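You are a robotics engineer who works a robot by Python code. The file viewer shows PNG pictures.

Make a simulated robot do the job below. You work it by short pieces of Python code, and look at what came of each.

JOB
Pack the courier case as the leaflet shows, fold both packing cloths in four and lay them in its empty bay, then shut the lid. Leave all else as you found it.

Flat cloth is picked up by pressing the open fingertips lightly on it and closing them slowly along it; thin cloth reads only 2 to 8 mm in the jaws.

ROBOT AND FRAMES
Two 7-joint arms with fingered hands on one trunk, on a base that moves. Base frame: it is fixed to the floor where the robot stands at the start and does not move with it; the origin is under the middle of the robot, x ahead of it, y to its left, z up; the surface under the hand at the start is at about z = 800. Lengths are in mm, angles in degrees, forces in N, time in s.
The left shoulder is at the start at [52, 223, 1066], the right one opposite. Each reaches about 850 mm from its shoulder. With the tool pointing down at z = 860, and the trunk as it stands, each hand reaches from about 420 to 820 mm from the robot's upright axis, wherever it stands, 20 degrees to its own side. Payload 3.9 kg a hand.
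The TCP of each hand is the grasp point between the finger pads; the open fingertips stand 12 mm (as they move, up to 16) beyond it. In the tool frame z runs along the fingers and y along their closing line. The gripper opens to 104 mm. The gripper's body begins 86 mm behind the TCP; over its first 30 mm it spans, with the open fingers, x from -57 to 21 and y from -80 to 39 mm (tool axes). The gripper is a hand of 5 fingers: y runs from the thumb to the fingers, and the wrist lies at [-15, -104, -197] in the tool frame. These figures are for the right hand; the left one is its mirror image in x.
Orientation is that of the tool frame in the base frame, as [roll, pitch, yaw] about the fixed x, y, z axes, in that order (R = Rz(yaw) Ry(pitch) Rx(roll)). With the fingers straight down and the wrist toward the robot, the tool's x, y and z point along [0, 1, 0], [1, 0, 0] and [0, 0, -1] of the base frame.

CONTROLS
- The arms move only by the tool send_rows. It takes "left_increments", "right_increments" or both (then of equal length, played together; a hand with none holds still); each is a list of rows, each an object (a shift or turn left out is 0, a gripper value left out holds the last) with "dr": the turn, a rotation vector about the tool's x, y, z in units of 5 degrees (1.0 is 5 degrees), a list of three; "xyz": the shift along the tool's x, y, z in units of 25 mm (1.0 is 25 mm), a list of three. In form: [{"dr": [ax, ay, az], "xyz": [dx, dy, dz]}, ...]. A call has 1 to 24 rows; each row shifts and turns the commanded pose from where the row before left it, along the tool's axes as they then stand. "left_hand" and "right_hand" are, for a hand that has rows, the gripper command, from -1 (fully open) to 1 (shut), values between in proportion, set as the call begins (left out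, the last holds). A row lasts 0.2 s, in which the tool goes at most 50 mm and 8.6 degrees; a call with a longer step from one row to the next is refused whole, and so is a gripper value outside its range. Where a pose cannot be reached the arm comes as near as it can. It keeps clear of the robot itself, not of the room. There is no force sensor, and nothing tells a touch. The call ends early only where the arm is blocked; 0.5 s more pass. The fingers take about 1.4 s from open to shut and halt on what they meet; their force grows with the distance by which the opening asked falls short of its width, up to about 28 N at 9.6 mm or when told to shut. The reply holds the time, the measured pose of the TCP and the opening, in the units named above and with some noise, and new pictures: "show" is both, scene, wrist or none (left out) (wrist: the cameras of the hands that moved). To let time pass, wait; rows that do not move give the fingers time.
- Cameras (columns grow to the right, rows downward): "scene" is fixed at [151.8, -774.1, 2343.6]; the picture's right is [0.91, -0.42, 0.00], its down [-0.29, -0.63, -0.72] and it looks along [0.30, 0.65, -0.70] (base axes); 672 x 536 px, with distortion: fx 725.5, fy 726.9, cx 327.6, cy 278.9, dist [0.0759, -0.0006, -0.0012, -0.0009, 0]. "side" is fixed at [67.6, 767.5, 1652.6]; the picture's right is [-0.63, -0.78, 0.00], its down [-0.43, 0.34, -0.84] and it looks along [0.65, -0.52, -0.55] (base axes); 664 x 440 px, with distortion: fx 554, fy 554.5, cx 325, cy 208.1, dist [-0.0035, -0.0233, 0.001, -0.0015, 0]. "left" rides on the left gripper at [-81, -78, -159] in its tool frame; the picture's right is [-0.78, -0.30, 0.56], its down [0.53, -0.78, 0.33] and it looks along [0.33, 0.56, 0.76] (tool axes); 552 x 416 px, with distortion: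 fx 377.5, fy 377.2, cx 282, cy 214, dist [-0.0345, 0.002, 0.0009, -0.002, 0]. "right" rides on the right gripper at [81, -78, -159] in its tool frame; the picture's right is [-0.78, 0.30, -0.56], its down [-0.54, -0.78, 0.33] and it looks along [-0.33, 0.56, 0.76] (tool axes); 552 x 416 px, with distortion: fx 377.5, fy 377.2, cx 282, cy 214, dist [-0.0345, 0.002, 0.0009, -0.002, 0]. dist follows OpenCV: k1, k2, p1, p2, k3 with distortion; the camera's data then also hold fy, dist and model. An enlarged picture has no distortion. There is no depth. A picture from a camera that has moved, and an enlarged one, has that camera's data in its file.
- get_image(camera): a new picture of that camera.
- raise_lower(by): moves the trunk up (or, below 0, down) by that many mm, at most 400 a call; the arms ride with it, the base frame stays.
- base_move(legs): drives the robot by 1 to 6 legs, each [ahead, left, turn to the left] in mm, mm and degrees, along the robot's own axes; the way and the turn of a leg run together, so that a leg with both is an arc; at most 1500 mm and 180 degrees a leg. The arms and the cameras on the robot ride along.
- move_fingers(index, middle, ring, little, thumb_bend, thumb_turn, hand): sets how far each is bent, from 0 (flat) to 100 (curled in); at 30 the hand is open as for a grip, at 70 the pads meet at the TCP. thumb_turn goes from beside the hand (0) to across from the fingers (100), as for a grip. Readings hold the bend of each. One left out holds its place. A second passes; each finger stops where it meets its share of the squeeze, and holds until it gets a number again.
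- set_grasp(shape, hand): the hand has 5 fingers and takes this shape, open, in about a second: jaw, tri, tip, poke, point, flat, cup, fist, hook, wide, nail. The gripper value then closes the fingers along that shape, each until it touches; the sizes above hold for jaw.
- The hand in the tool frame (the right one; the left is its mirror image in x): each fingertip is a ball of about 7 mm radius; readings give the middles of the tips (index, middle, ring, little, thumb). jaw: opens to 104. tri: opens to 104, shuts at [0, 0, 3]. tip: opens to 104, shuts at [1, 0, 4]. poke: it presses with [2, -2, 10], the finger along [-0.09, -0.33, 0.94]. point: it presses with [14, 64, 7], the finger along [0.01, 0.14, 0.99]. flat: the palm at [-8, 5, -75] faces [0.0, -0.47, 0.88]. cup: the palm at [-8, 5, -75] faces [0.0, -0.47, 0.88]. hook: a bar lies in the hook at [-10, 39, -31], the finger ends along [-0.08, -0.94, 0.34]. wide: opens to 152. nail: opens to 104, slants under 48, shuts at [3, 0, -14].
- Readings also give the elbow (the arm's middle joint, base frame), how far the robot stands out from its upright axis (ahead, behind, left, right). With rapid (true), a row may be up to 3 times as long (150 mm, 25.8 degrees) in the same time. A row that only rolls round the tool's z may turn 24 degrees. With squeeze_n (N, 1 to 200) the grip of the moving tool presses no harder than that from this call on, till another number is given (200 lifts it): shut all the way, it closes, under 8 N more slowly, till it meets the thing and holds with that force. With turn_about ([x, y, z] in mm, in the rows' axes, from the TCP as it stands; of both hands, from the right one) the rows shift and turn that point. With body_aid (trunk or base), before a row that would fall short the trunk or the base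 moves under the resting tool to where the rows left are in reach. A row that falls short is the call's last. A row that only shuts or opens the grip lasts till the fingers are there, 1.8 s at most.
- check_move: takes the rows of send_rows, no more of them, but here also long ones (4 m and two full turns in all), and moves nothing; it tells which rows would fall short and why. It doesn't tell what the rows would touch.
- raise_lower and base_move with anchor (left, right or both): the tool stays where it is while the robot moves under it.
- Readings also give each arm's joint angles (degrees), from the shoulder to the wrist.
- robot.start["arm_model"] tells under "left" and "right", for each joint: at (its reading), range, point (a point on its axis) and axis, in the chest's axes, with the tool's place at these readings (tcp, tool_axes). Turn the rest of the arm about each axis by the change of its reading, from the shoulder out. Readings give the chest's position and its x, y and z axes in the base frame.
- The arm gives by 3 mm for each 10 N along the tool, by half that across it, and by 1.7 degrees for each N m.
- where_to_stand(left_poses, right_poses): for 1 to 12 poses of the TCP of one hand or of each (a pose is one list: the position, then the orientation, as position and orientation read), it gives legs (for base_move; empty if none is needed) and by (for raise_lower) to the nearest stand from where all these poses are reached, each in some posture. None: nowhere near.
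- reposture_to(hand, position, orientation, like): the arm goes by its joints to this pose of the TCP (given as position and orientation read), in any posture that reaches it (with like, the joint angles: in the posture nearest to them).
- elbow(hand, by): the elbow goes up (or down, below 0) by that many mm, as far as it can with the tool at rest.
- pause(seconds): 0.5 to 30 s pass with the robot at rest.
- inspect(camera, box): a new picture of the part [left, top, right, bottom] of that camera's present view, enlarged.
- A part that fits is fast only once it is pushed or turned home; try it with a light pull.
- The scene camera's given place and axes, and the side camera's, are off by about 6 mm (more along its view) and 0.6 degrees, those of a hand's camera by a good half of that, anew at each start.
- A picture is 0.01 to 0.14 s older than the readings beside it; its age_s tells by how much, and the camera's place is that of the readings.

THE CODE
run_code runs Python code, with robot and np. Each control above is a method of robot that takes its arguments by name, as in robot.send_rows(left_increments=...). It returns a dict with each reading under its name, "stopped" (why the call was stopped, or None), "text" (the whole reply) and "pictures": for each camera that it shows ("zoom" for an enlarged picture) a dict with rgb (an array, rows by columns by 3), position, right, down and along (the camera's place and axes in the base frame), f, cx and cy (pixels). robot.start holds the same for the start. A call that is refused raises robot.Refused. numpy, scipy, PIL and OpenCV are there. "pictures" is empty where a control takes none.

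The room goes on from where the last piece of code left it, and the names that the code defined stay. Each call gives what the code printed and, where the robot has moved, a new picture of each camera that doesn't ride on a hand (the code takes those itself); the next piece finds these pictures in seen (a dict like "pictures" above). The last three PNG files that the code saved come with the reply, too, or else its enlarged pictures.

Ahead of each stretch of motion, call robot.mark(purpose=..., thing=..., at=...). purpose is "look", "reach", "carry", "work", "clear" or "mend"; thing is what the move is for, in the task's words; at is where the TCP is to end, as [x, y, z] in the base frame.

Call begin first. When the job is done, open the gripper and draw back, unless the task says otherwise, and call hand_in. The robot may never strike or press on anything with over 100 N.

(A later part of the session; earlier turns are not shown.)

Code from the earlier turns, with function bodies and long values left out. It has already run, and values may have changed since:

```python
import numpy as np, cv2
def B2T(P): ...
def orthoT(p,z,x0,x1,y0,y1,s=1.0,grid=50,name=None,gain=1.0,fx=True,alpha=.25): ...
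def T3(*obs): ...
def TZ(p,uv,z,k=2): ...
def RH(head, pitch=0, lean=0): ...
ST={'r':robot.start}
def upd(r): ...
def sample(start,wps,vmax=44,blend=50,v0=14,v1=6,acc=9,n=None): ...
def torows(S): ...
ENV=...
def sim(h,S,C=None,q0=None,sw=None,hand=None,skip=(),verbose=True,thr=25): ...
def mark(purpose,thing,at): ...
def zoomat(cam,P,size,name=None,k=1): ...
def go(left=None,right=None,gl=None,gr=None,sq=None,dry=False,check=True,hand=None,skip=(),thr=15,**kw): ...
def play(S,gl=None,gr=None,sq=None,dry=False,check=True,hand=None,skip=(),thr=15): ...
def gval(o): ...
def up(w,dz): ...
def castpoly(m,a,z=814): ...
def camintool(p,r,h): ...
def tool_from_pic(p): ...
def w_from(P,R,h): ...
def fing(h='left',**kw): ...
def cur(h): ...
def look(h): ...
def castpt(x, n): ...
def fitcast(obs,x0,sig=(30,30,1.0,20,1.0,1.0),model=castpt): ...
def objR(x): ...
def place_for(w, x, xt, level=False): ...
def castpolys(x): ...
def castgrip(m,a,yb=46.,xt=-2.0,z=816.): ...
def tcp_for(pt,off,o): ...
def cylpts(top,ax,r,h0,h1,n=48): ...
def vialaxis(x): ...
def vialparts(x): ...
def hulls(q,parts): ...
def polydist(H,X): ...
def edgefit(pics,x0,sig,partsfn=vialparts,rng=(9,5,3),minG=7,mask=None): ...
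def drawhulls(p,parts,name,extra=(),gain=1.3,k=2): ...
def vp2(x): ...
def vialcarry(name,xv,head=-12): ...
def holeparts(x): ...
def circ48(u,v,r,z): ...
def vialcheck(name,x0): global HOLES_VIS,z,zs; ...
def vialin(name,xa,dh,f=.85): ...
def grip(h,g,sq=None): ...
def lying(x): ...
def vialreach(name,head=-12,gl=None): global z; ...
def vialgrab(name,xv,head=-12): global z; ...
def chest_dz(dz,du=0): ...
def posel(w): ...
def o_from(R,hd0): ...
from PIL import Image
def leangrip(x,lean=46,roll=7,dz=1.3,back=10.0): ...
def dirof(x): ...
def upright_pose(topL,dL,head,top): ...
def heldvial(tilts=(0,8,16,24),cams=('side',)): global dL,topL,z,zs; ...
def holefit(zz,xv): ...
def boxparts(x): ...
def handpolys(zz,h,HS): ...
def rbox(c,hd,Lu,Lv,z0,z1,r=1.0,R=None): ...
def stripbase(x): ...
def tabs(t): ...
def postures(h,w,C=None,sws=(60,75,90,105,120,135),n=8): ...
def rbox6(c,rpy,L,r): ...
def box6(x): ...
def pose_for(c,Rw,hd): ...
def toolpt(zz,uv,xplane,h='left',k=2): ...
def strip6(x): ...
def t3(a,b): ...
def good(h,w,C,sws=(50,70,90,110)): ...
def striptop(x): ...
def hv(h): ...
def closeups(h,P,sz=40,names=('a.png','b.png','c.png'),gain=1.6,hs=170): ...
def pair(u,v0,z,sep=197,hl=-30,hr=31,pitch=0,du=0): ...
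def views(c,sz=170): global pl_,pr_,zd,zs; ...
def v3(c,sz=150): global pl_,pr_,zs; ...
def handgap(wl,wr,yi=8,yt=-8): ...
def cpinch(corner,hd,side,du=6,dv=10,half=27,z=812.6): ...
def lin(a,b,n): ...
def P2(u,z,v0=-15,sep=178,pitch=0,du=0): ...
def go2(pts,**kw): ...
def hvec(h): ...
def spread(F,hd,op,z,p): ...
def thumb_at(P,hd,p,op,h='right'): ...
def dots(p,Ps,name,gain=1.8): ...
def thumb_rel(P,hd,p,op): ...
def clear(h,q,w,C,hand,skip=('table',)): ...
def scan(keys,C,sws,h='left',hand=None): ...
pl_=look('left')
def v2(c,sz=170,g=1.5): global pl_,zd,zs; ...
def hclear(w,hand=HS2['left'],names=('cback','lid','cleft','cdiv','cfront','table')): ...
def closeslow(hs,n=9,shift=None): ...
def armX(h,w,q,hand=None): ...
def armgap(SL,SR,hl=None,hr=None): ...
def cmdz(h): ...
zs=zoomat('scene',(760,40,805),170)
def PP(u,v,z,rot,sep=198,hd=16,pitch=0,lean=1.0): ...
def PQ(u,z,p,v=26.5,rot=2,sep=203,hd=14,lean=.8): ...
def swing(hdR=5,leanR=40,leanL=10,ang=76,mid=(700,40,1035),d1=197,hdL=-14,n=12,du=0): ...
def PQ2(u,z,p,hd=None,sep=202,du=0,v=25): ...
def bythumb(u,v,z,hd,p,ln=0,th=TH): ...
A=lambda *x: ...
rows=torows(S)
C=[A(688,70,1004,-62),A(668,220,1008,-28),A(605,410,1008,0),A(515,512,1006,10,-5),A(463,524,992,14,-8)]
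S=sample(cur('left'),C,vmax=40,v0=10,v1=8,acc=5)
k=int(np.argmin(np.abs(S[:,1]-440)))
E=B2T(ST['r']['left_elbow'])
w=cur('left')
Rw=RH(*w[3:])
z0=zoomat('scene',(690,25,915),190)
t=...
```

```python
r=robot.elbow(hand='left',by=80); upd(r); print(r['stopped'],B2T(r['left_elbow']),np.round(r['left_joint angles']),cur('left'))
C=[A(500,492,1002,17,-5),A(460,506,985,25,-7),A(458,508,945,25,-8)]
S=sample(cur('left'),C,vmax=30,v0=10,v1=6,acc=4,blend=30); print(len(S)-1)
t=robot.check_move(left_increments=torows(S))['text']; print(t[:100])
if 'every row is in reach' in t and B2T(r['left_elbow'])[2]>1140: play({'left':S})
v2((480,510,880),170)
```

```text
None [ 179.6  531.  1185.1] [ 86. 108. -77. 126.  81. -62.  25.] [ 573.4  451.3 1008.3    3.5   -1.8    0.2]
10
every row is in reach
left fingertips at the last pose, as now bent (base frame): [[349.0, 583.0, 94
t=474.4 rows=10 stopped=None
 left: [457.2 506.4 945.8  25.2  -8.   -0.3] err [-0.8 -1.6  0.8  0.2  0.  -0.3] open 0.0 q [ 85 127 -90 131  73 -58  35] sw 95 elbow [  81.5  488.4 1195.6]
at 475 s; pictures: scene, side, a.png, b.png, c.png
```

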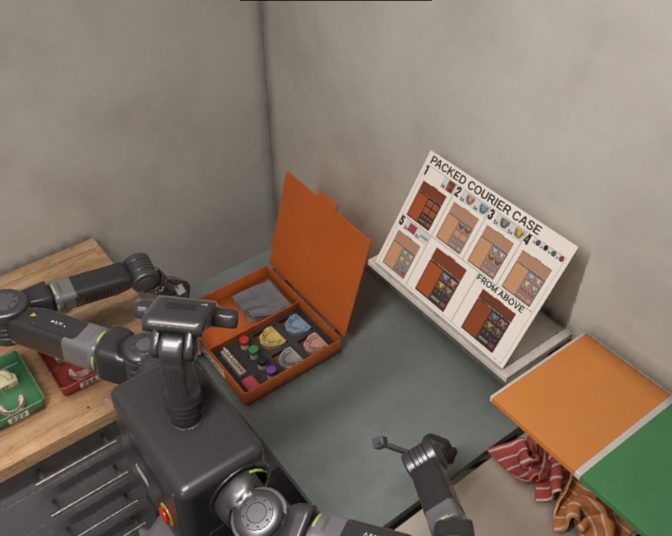

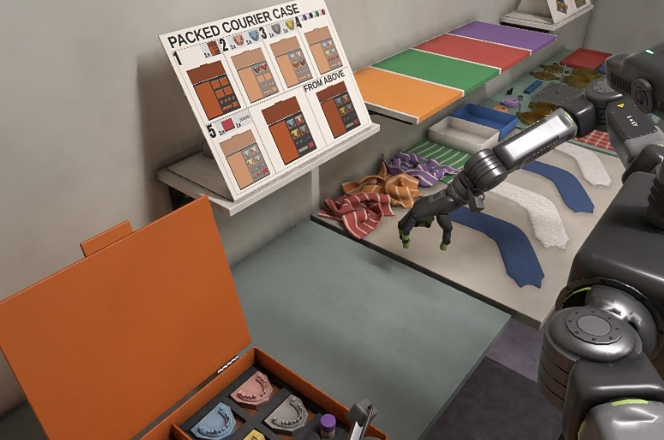

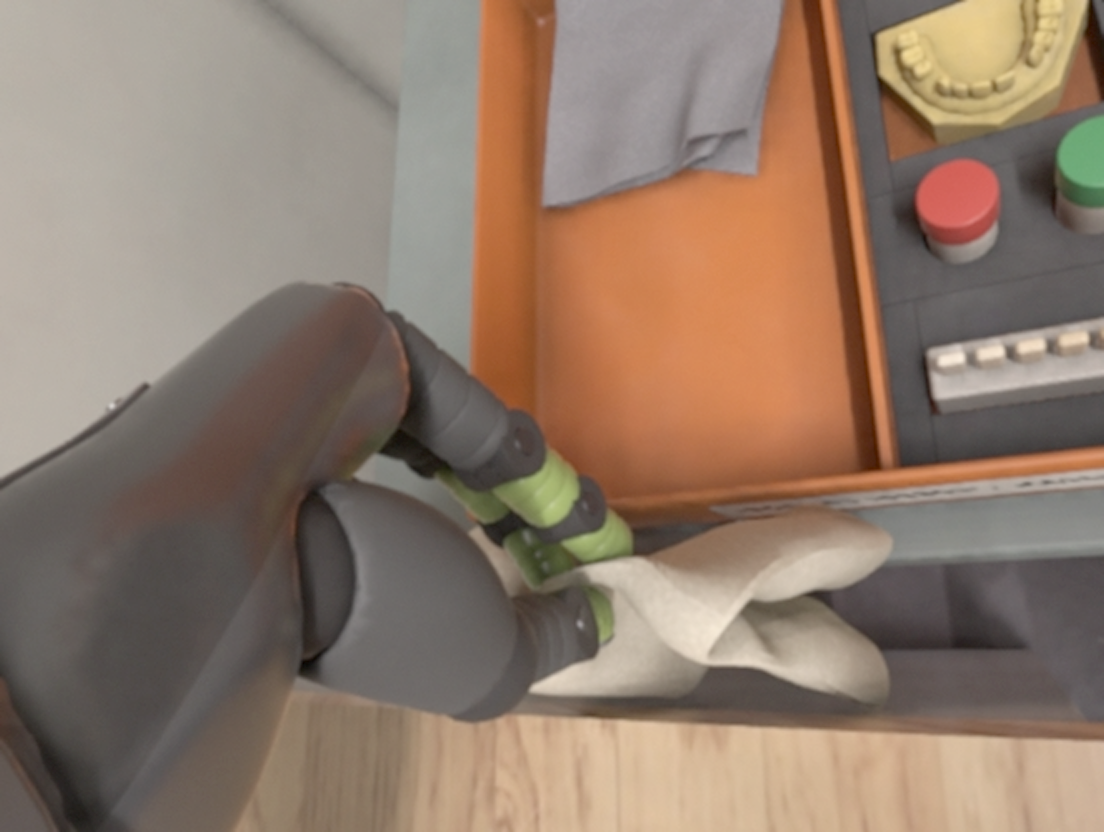

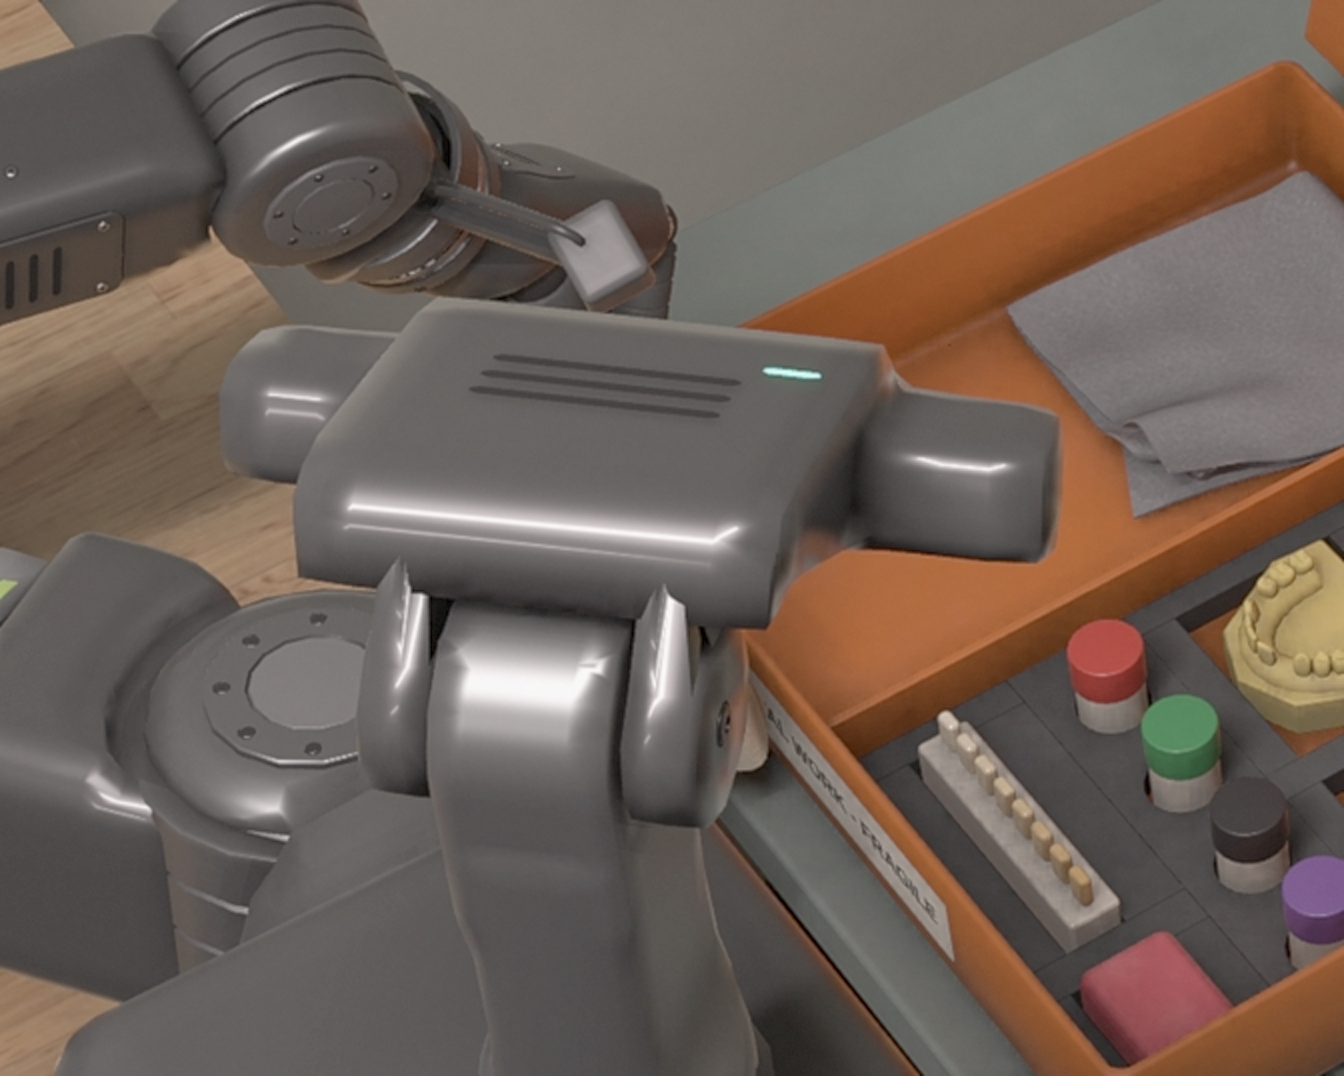

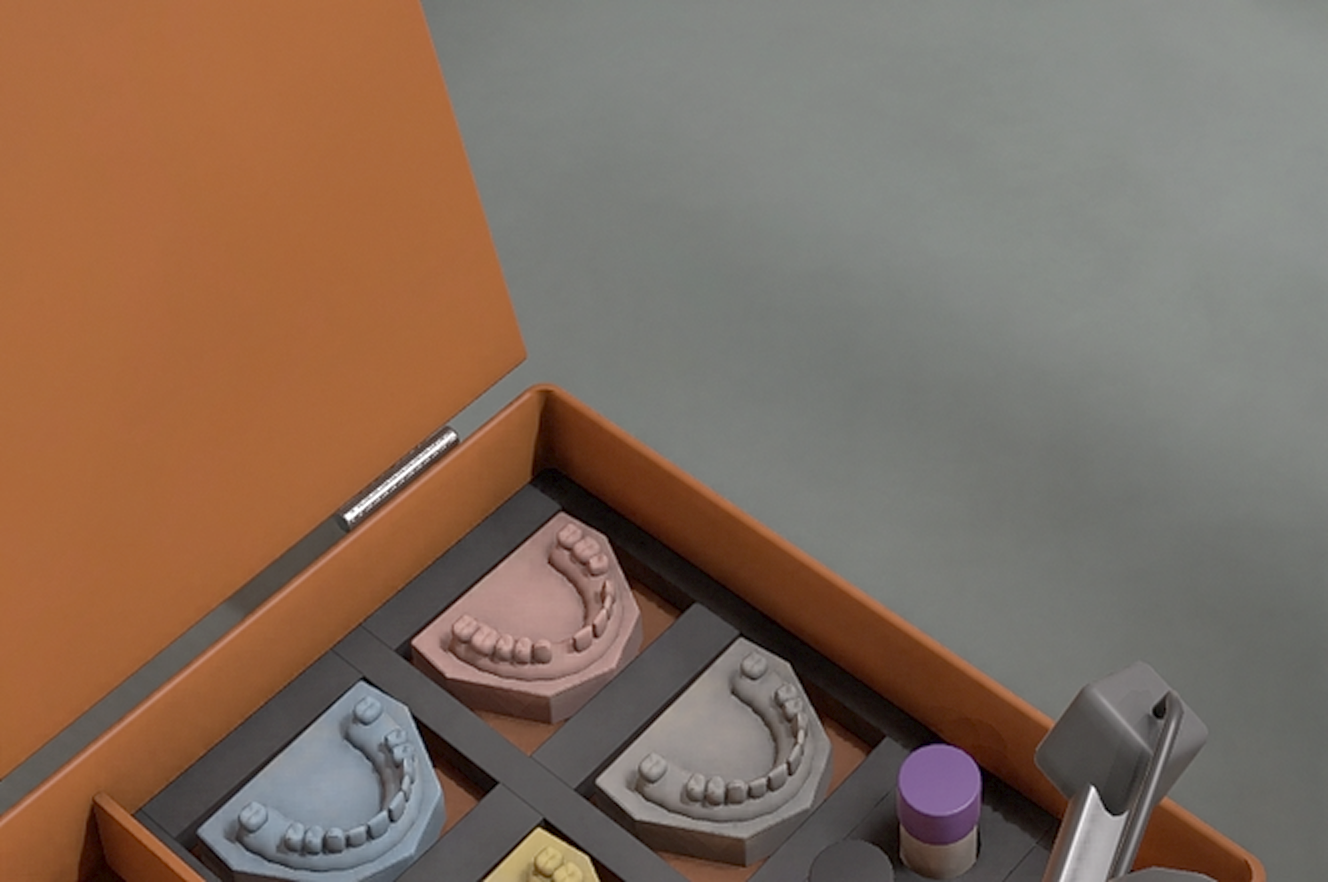

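```python
D=[A(485,512,926,21,-8),A(530,520,906,13,-8),A(568,523,882,6,-6)]
S=sample(cur('left'),D,vmax=15,v0=8,v1=6,acc=3,blend=30); print(len(S)-1)
t=robot.check_move(left_increments=torows(S))['text']; print(t[:100])
if 'every row is in reach' in t: play({'left':S})
v2((540,524,840),130)
orthoT(pl_,830,440,720,400,640,3.5,grid=20,gain=1.2,alpha=.12,name='c.png');
```

```text
10
every row is in reach
left fingertips at the last pose, as now bent (base frame): [[450.0, 621.0, 87
t=480.9 rows=10 stopped=None
 left: [568.  524.9 880.1   6.1  -6.3   0.4] err [ 0.   1.9 -1.9  0.1 -0.3  0.4] open 0.0 q [ 84 105 -99 111  76 -43  17] sw 101 elbow [ 194.7  538.2 1179.5]
at 482 s; pictures: scene, side, a.png, b.png, c.png
```

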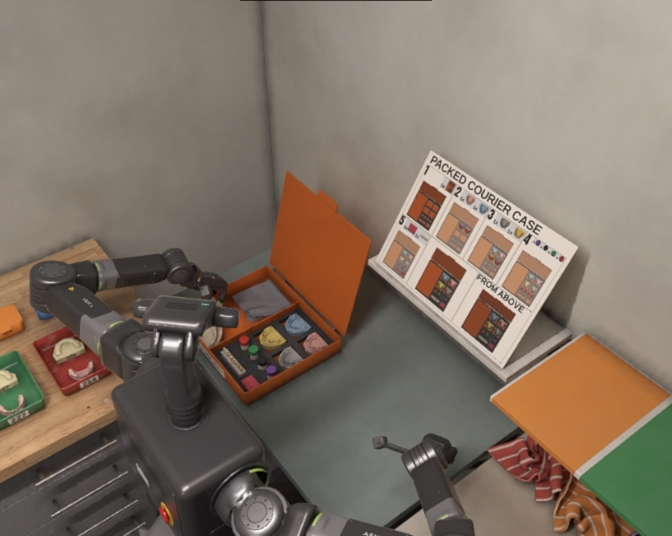

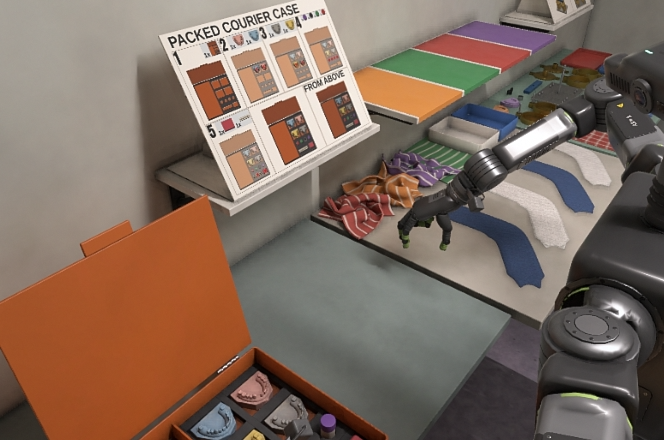

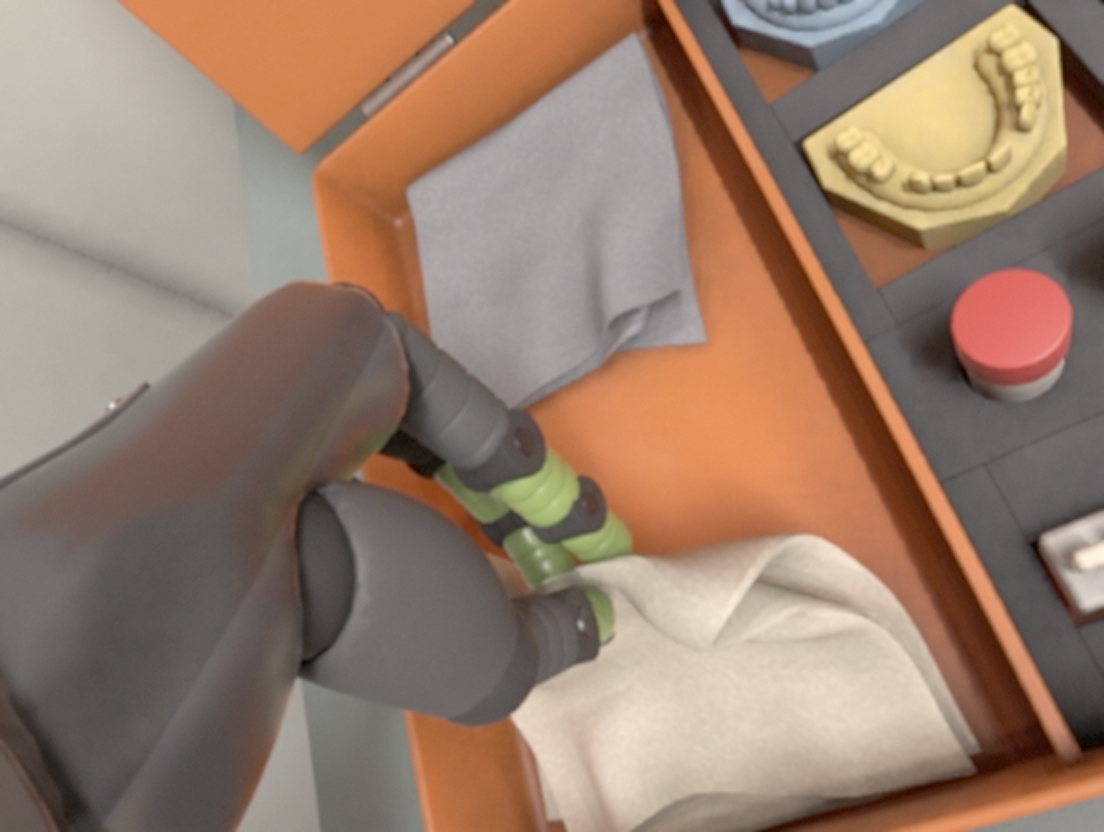

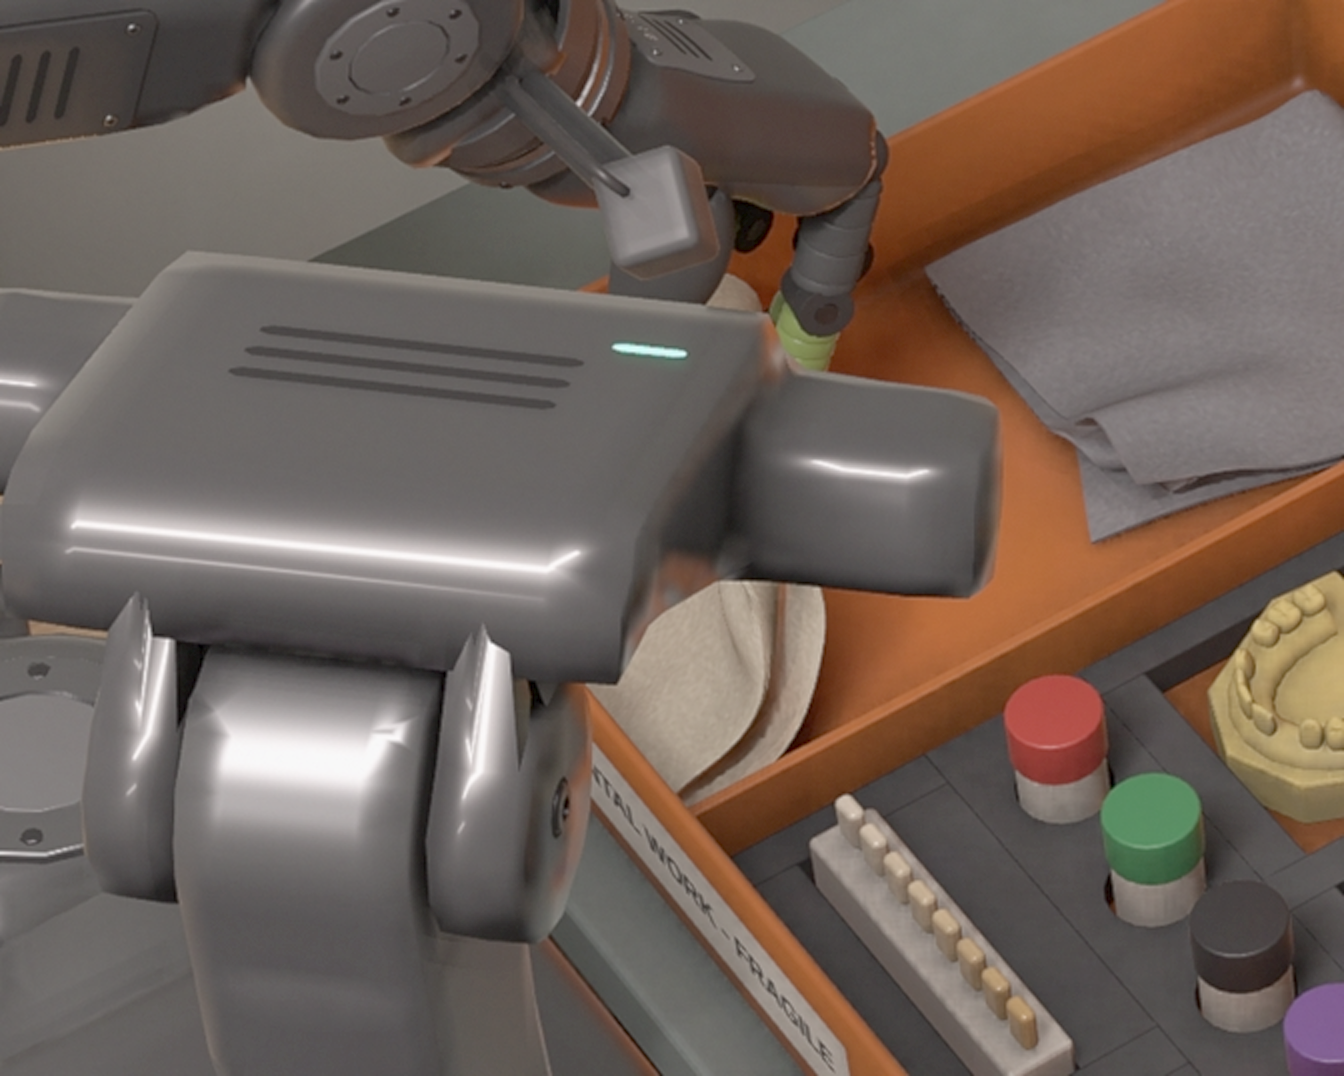

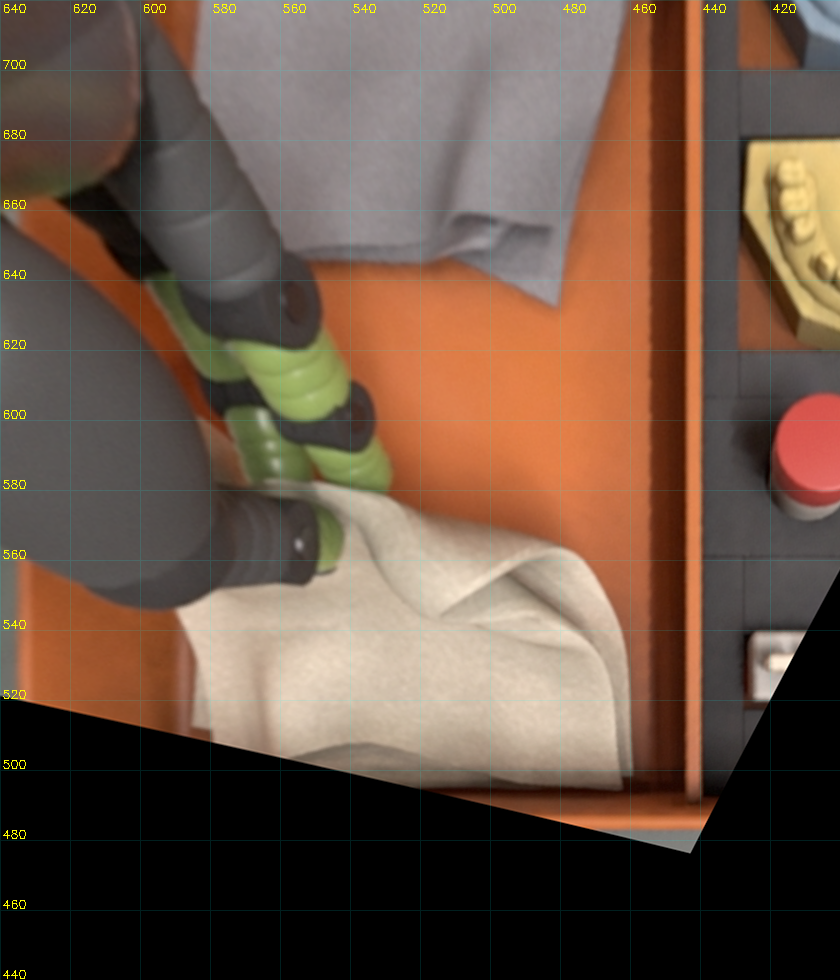

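```python
D=[A(594,523,856,1,-3),A(612,522,831,-2,0)]
S=sample(cur('left'),D,vmax=13,v0=8,v1=4,acc=3,blend=20); print(len(S)-1)
t=robot.check_move(left_increments=torows(S))['text']; print(t[:100])
if 'every row is in reach' in t: play({'left':S})
v2((570,524,830),130)
orthoT(pl_,810,470,720,420,640,4,grid=20,gain=1.2,alpha=.12,name='c.png');
```

```text
7
every row is in reach
left fingertips at the last pose, as now bent (base frame): [[493.0, 628.0, 82
t=487.4 rows=7 stopped=None
 left: [612.7 520.9 830.9  -2.1  -0.1  -0.2] err [ 0.7 -1.1 -0.1 -0.1 -0.1 -0.2] open 0.0 q [  80   97 -106  102   82  -26    6] sw 109 elbow [ 241.3  542.2 1171.9]
at 488 s; pictures: scene, side, a.png, b.png, c.png
```

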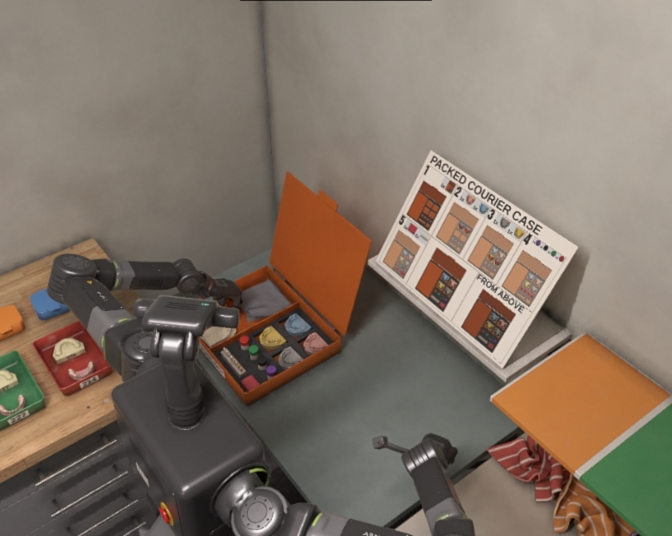

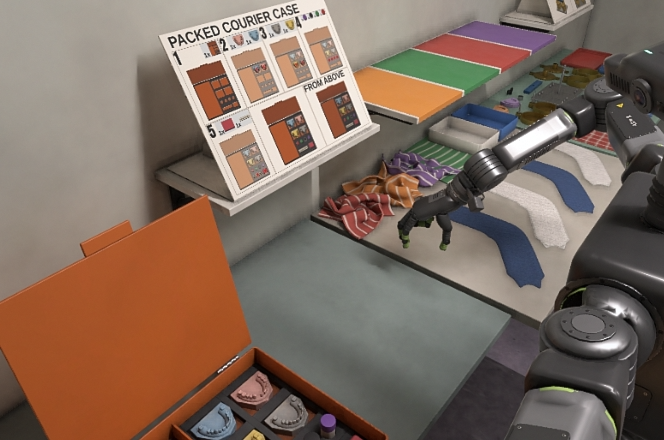

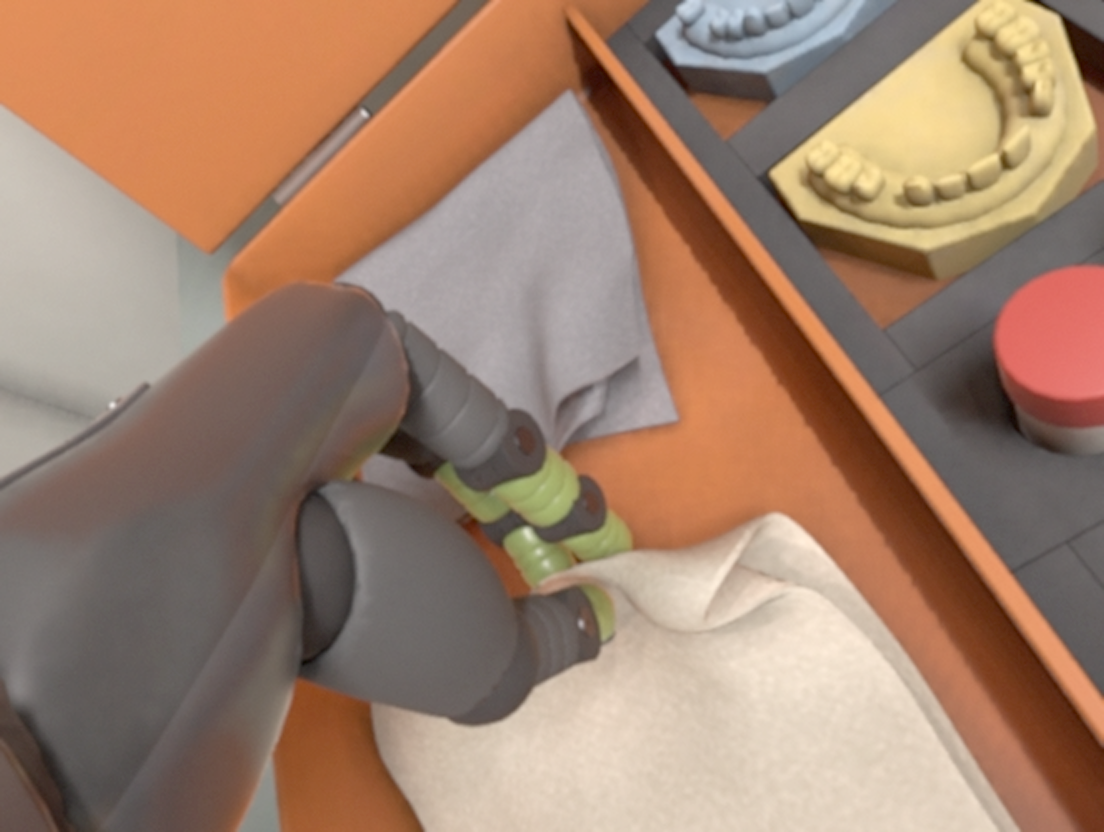

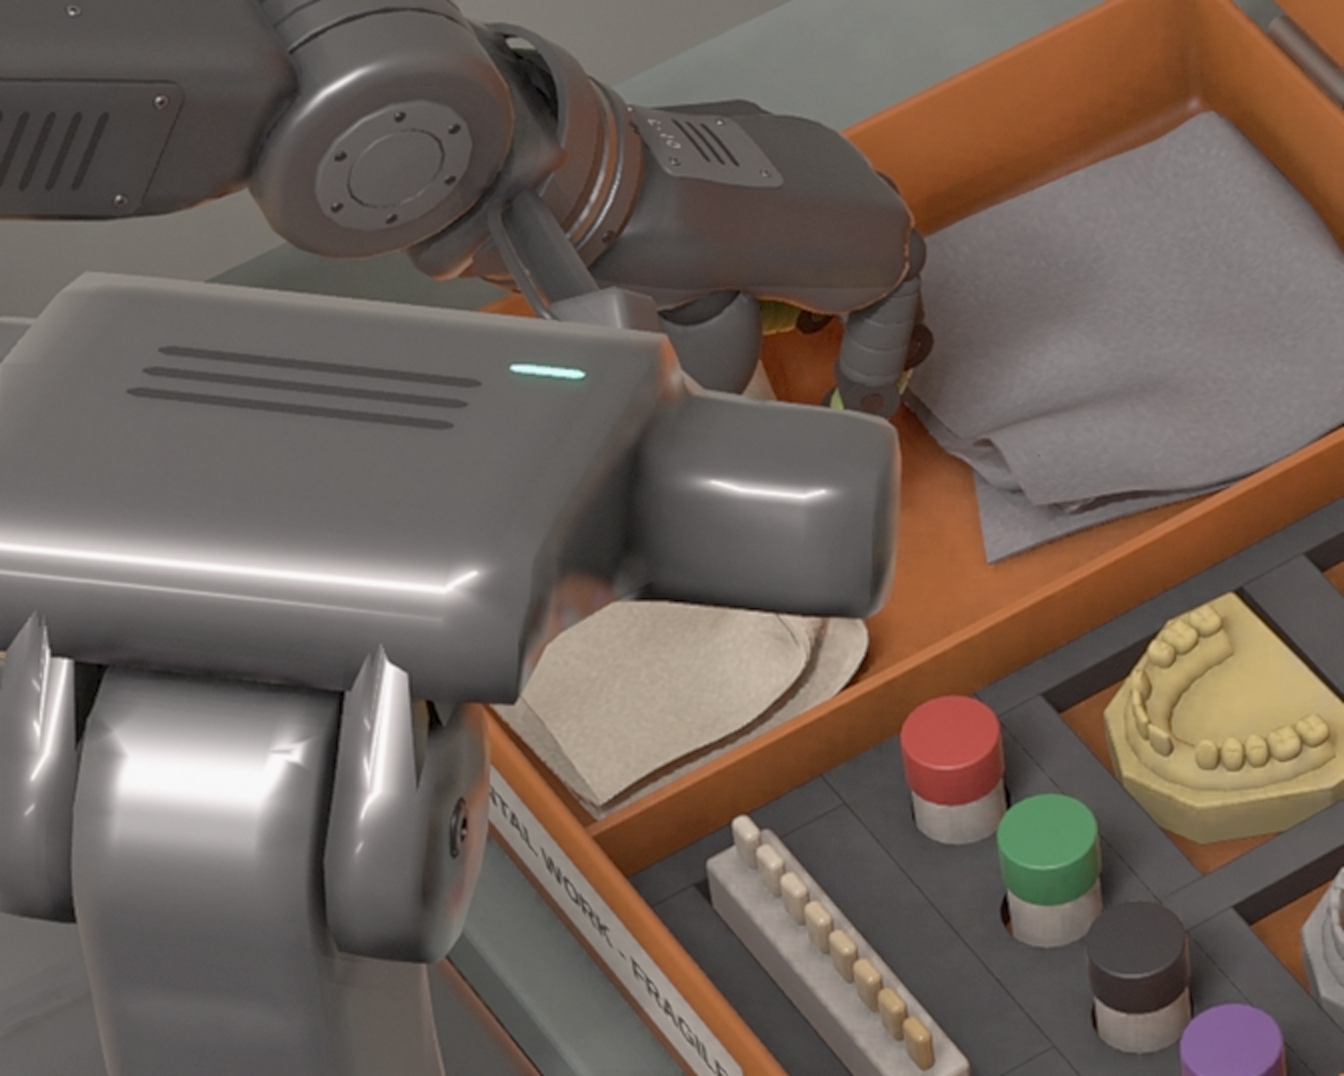

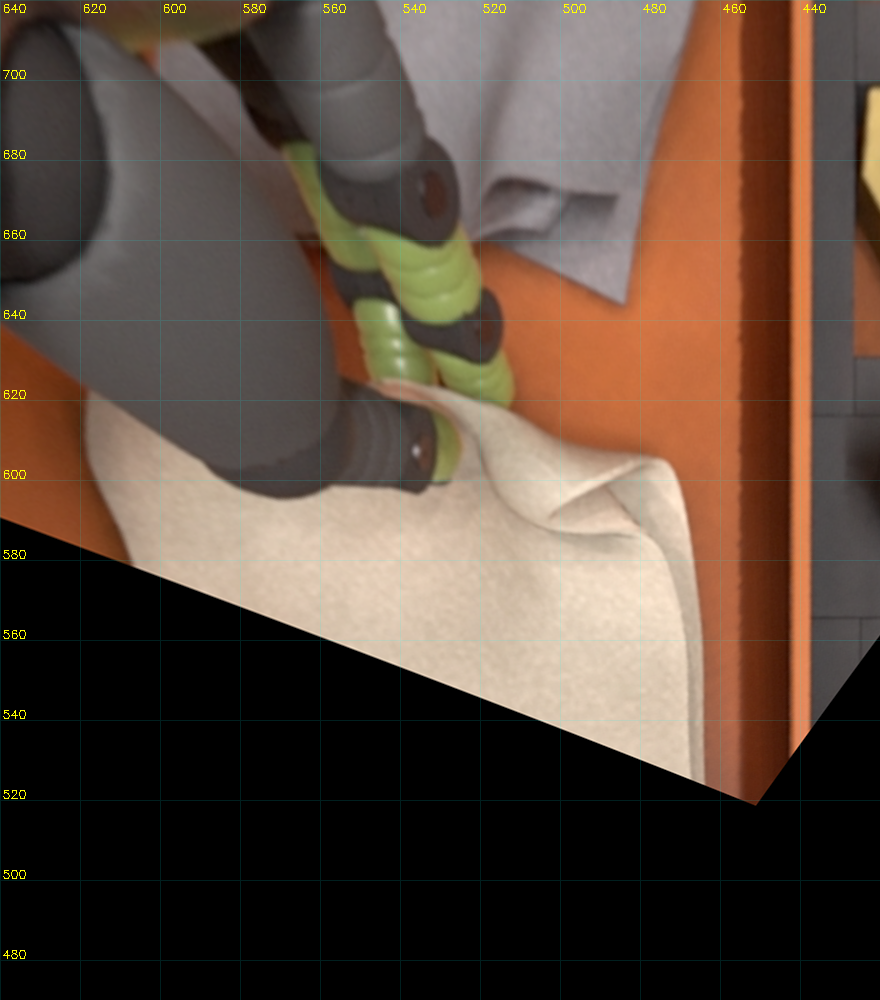

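```python
print(TZ(zs,(600,802),812),TZ(zs,(520,705),812))
D=[A(622,517,843,-5,-12)]
S=sample(cur('left'),D,vmax=14,v0=10,v1=8,acc=3); 
D2=[A(634,516,850,-5,-12),A(646,516,872,-4,-8)]
t=robot.check_move(left_increments=torows(np.vstack([S,sample(S[-1],D2,vmax=9,v0=4,v1=6,acc=2)[1:]])))['text']; print(t[:100])
assert 'every row is in reach' in t
play({'left':S})
mark('clear','beige packing cloth',D2[-1])
go(left=D2,gl=gval(30),sq=25,vmax=9,v0=4,v1=6,acc=2,blend=8)
v2((590,524,830),130)
orthoT(pl_,810,470,800,420,640,3.2,grid=20,gain=1.2,alpha=.12,name='c.png');
```

```text
[513.5 470.7 812. ] [513.7 513.7 812. ]
every row is in reach
left fingertips at the last pose, as now bent (base frame): [[526.0, 630.0, 86
t=489.8 rows=6 stopped=None
 left: [621.5 516.7 843.4  -5.  -11.9   0. ] err [-0.5 -0.3  0.4 -0.   0.1  0. ] open 0.0 q [  82   91 -100   96   87  -44    1] sw 103 elbow [ 279.5  544.2 1168.1]
t=491.5 rows=6 stopped=None
 left: [646.1 516.9 870.9  -4.1  -8.3   0.2] err [ 0.1  0.9 -1.1 -0.1 -0.3  0.2] open 31.4 q [ 84  90 -97  96  87 -45   2] sw 100 elbow [ 280.2  540.4 1167.5]
at 492 s; pictures: scene, side, a.png, b.png, c.png
```

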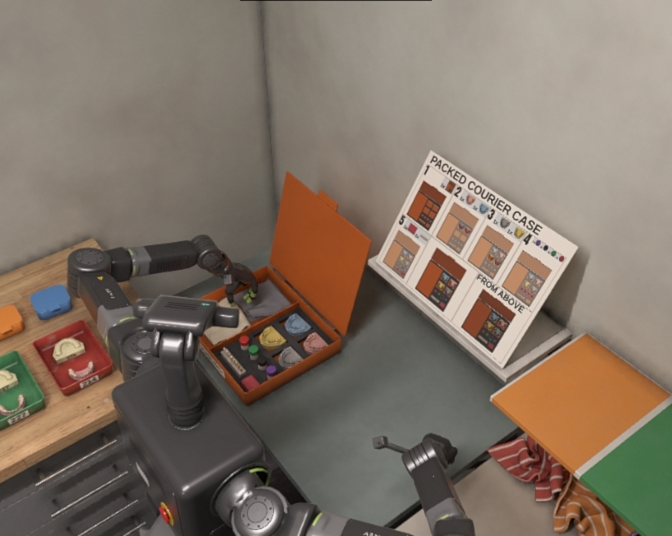

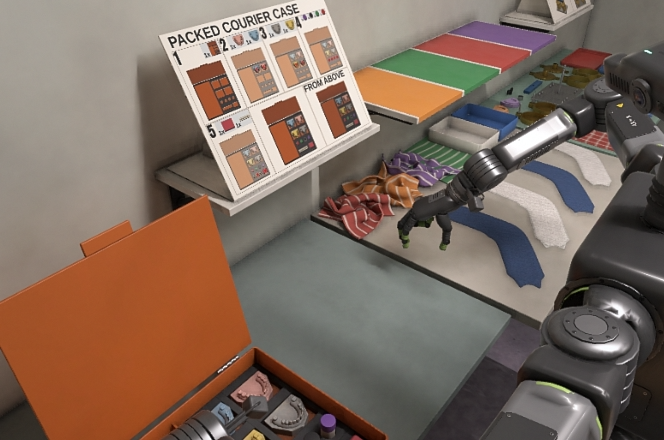

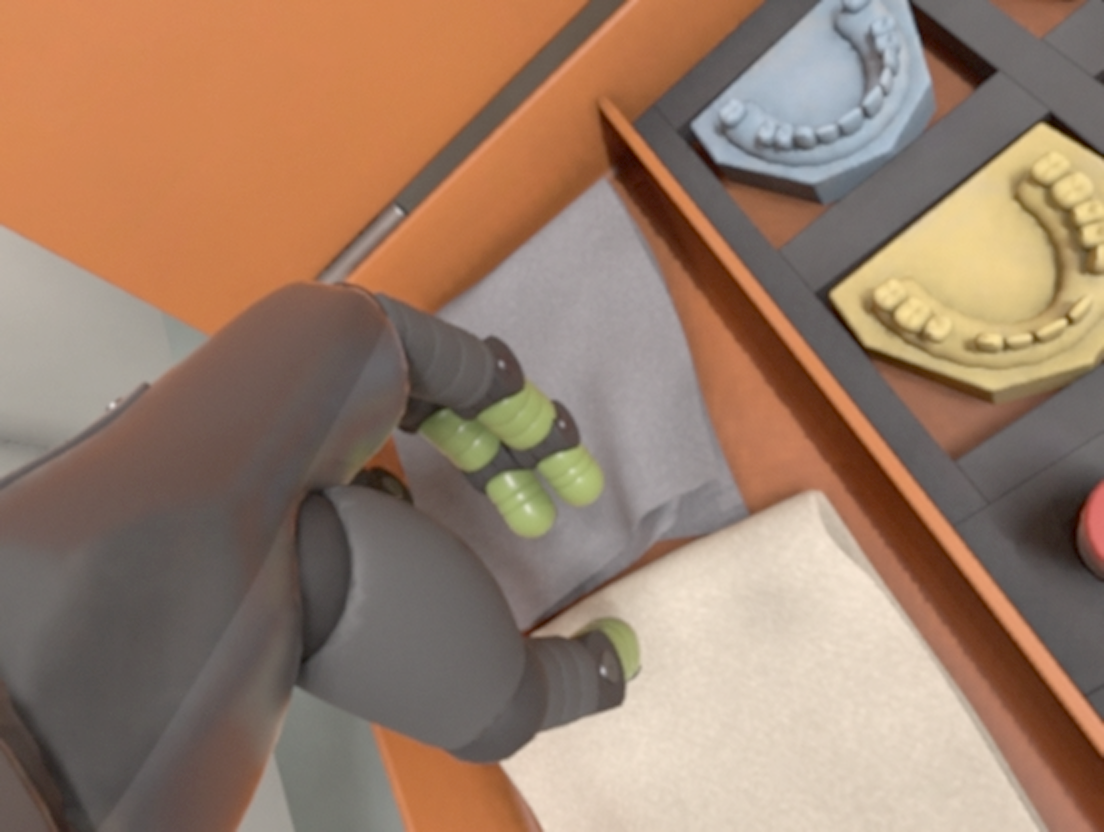

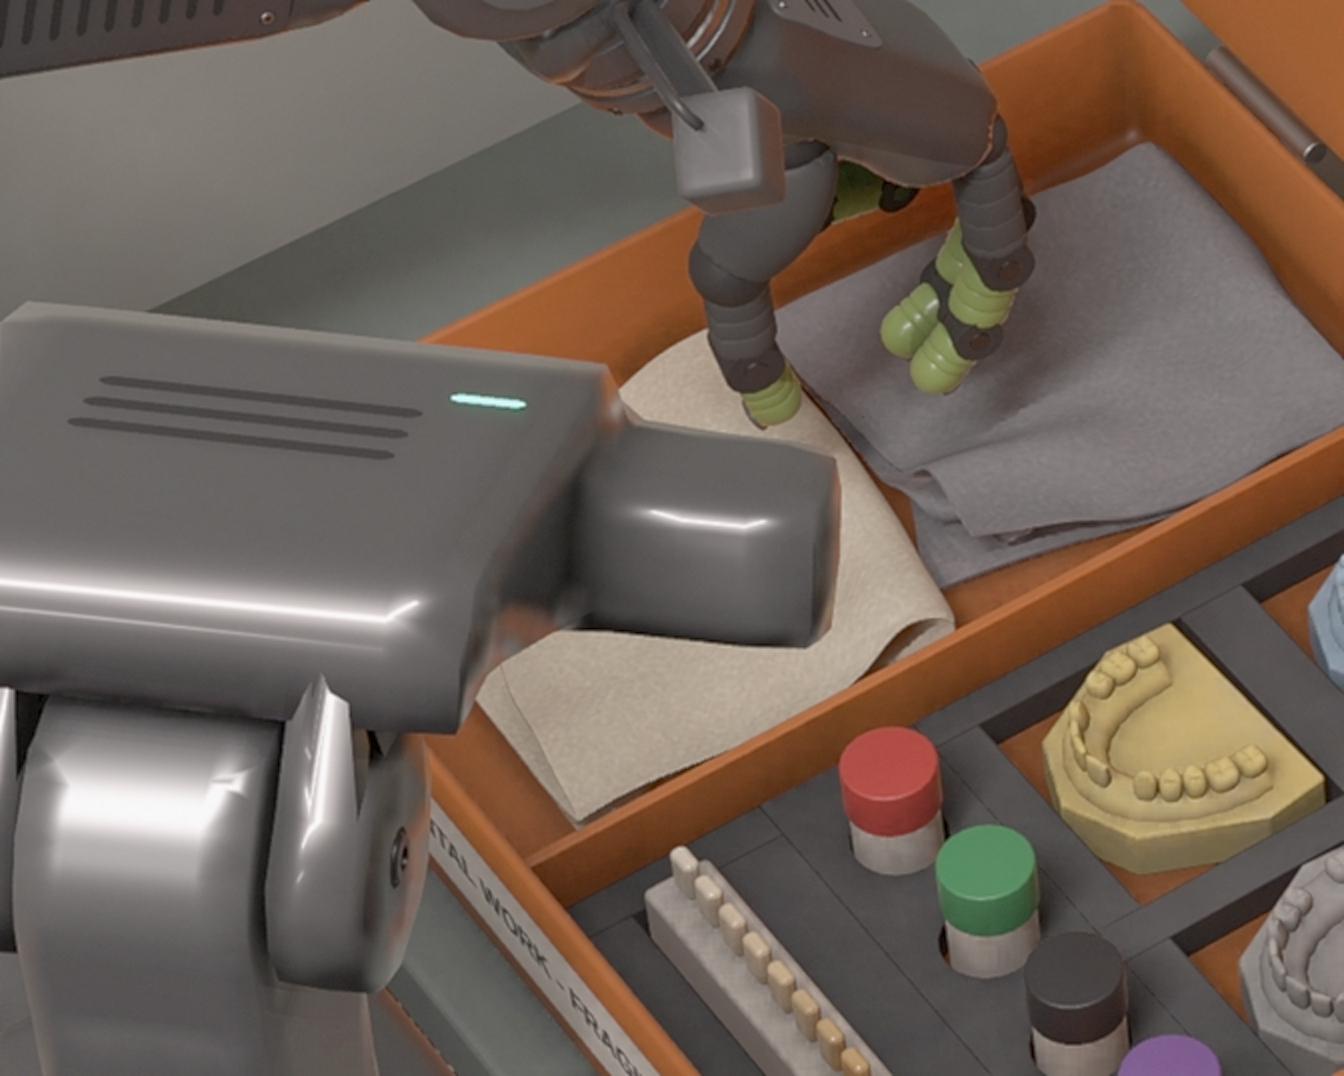

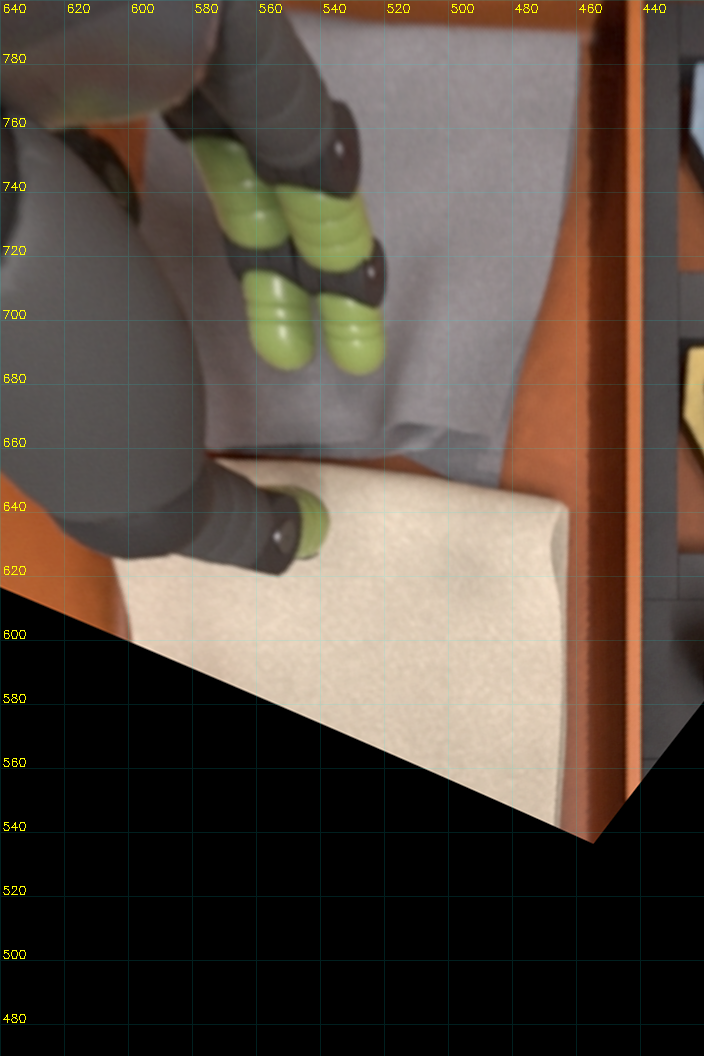

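```python
print(ENV['lid'],ENV['tab'],ENV['cfront'],ENV['cback'])
z1=zoomat('scene',(860,424,1020),230); z2=zoomat('side',(860,424,1020),420)
drawhulls(z1,[],'a.png',gain=1.2); drawhulls(z2,[],'b.png',gain=1.2)
z3=zoomat('scene',(645,400,830),220); drawhulls(z3,[],'c.png',gain=1.3)
```

```text
(array([ 846.3,  424. , 1009. ]), array([[ 0.3,  0. ,  1. ],
       [ 0. ,  1. ,  0. ],
       [ 1. ,  0. , -0.3]]), array([155. , 185. ,   2.5])) (array([ 889.7,  423. , 1170.8]), array([[ 0.3,  0. ,  1. ],
       [ 0. ,  1. ,  0. ],
       [ 1. ,  0. , -0.3]]), array([12.5, 39. ,  2.5])) (array([492.8, 424. , 827.5]), array([[1., 0., 0.],
       [0., 1., 0.],
       [0., 0., 1.]]), array([  2.2, 186. ,  27.5])) (array([795. , 424. , 827.5]), array([[1., 0., 0.],
       [0., 1., 0.],
       [0., 0., 1.]]), array([  2. , 186. ,  27.5]))
at 492 s; pictures: a.png, b.png, c.png
```

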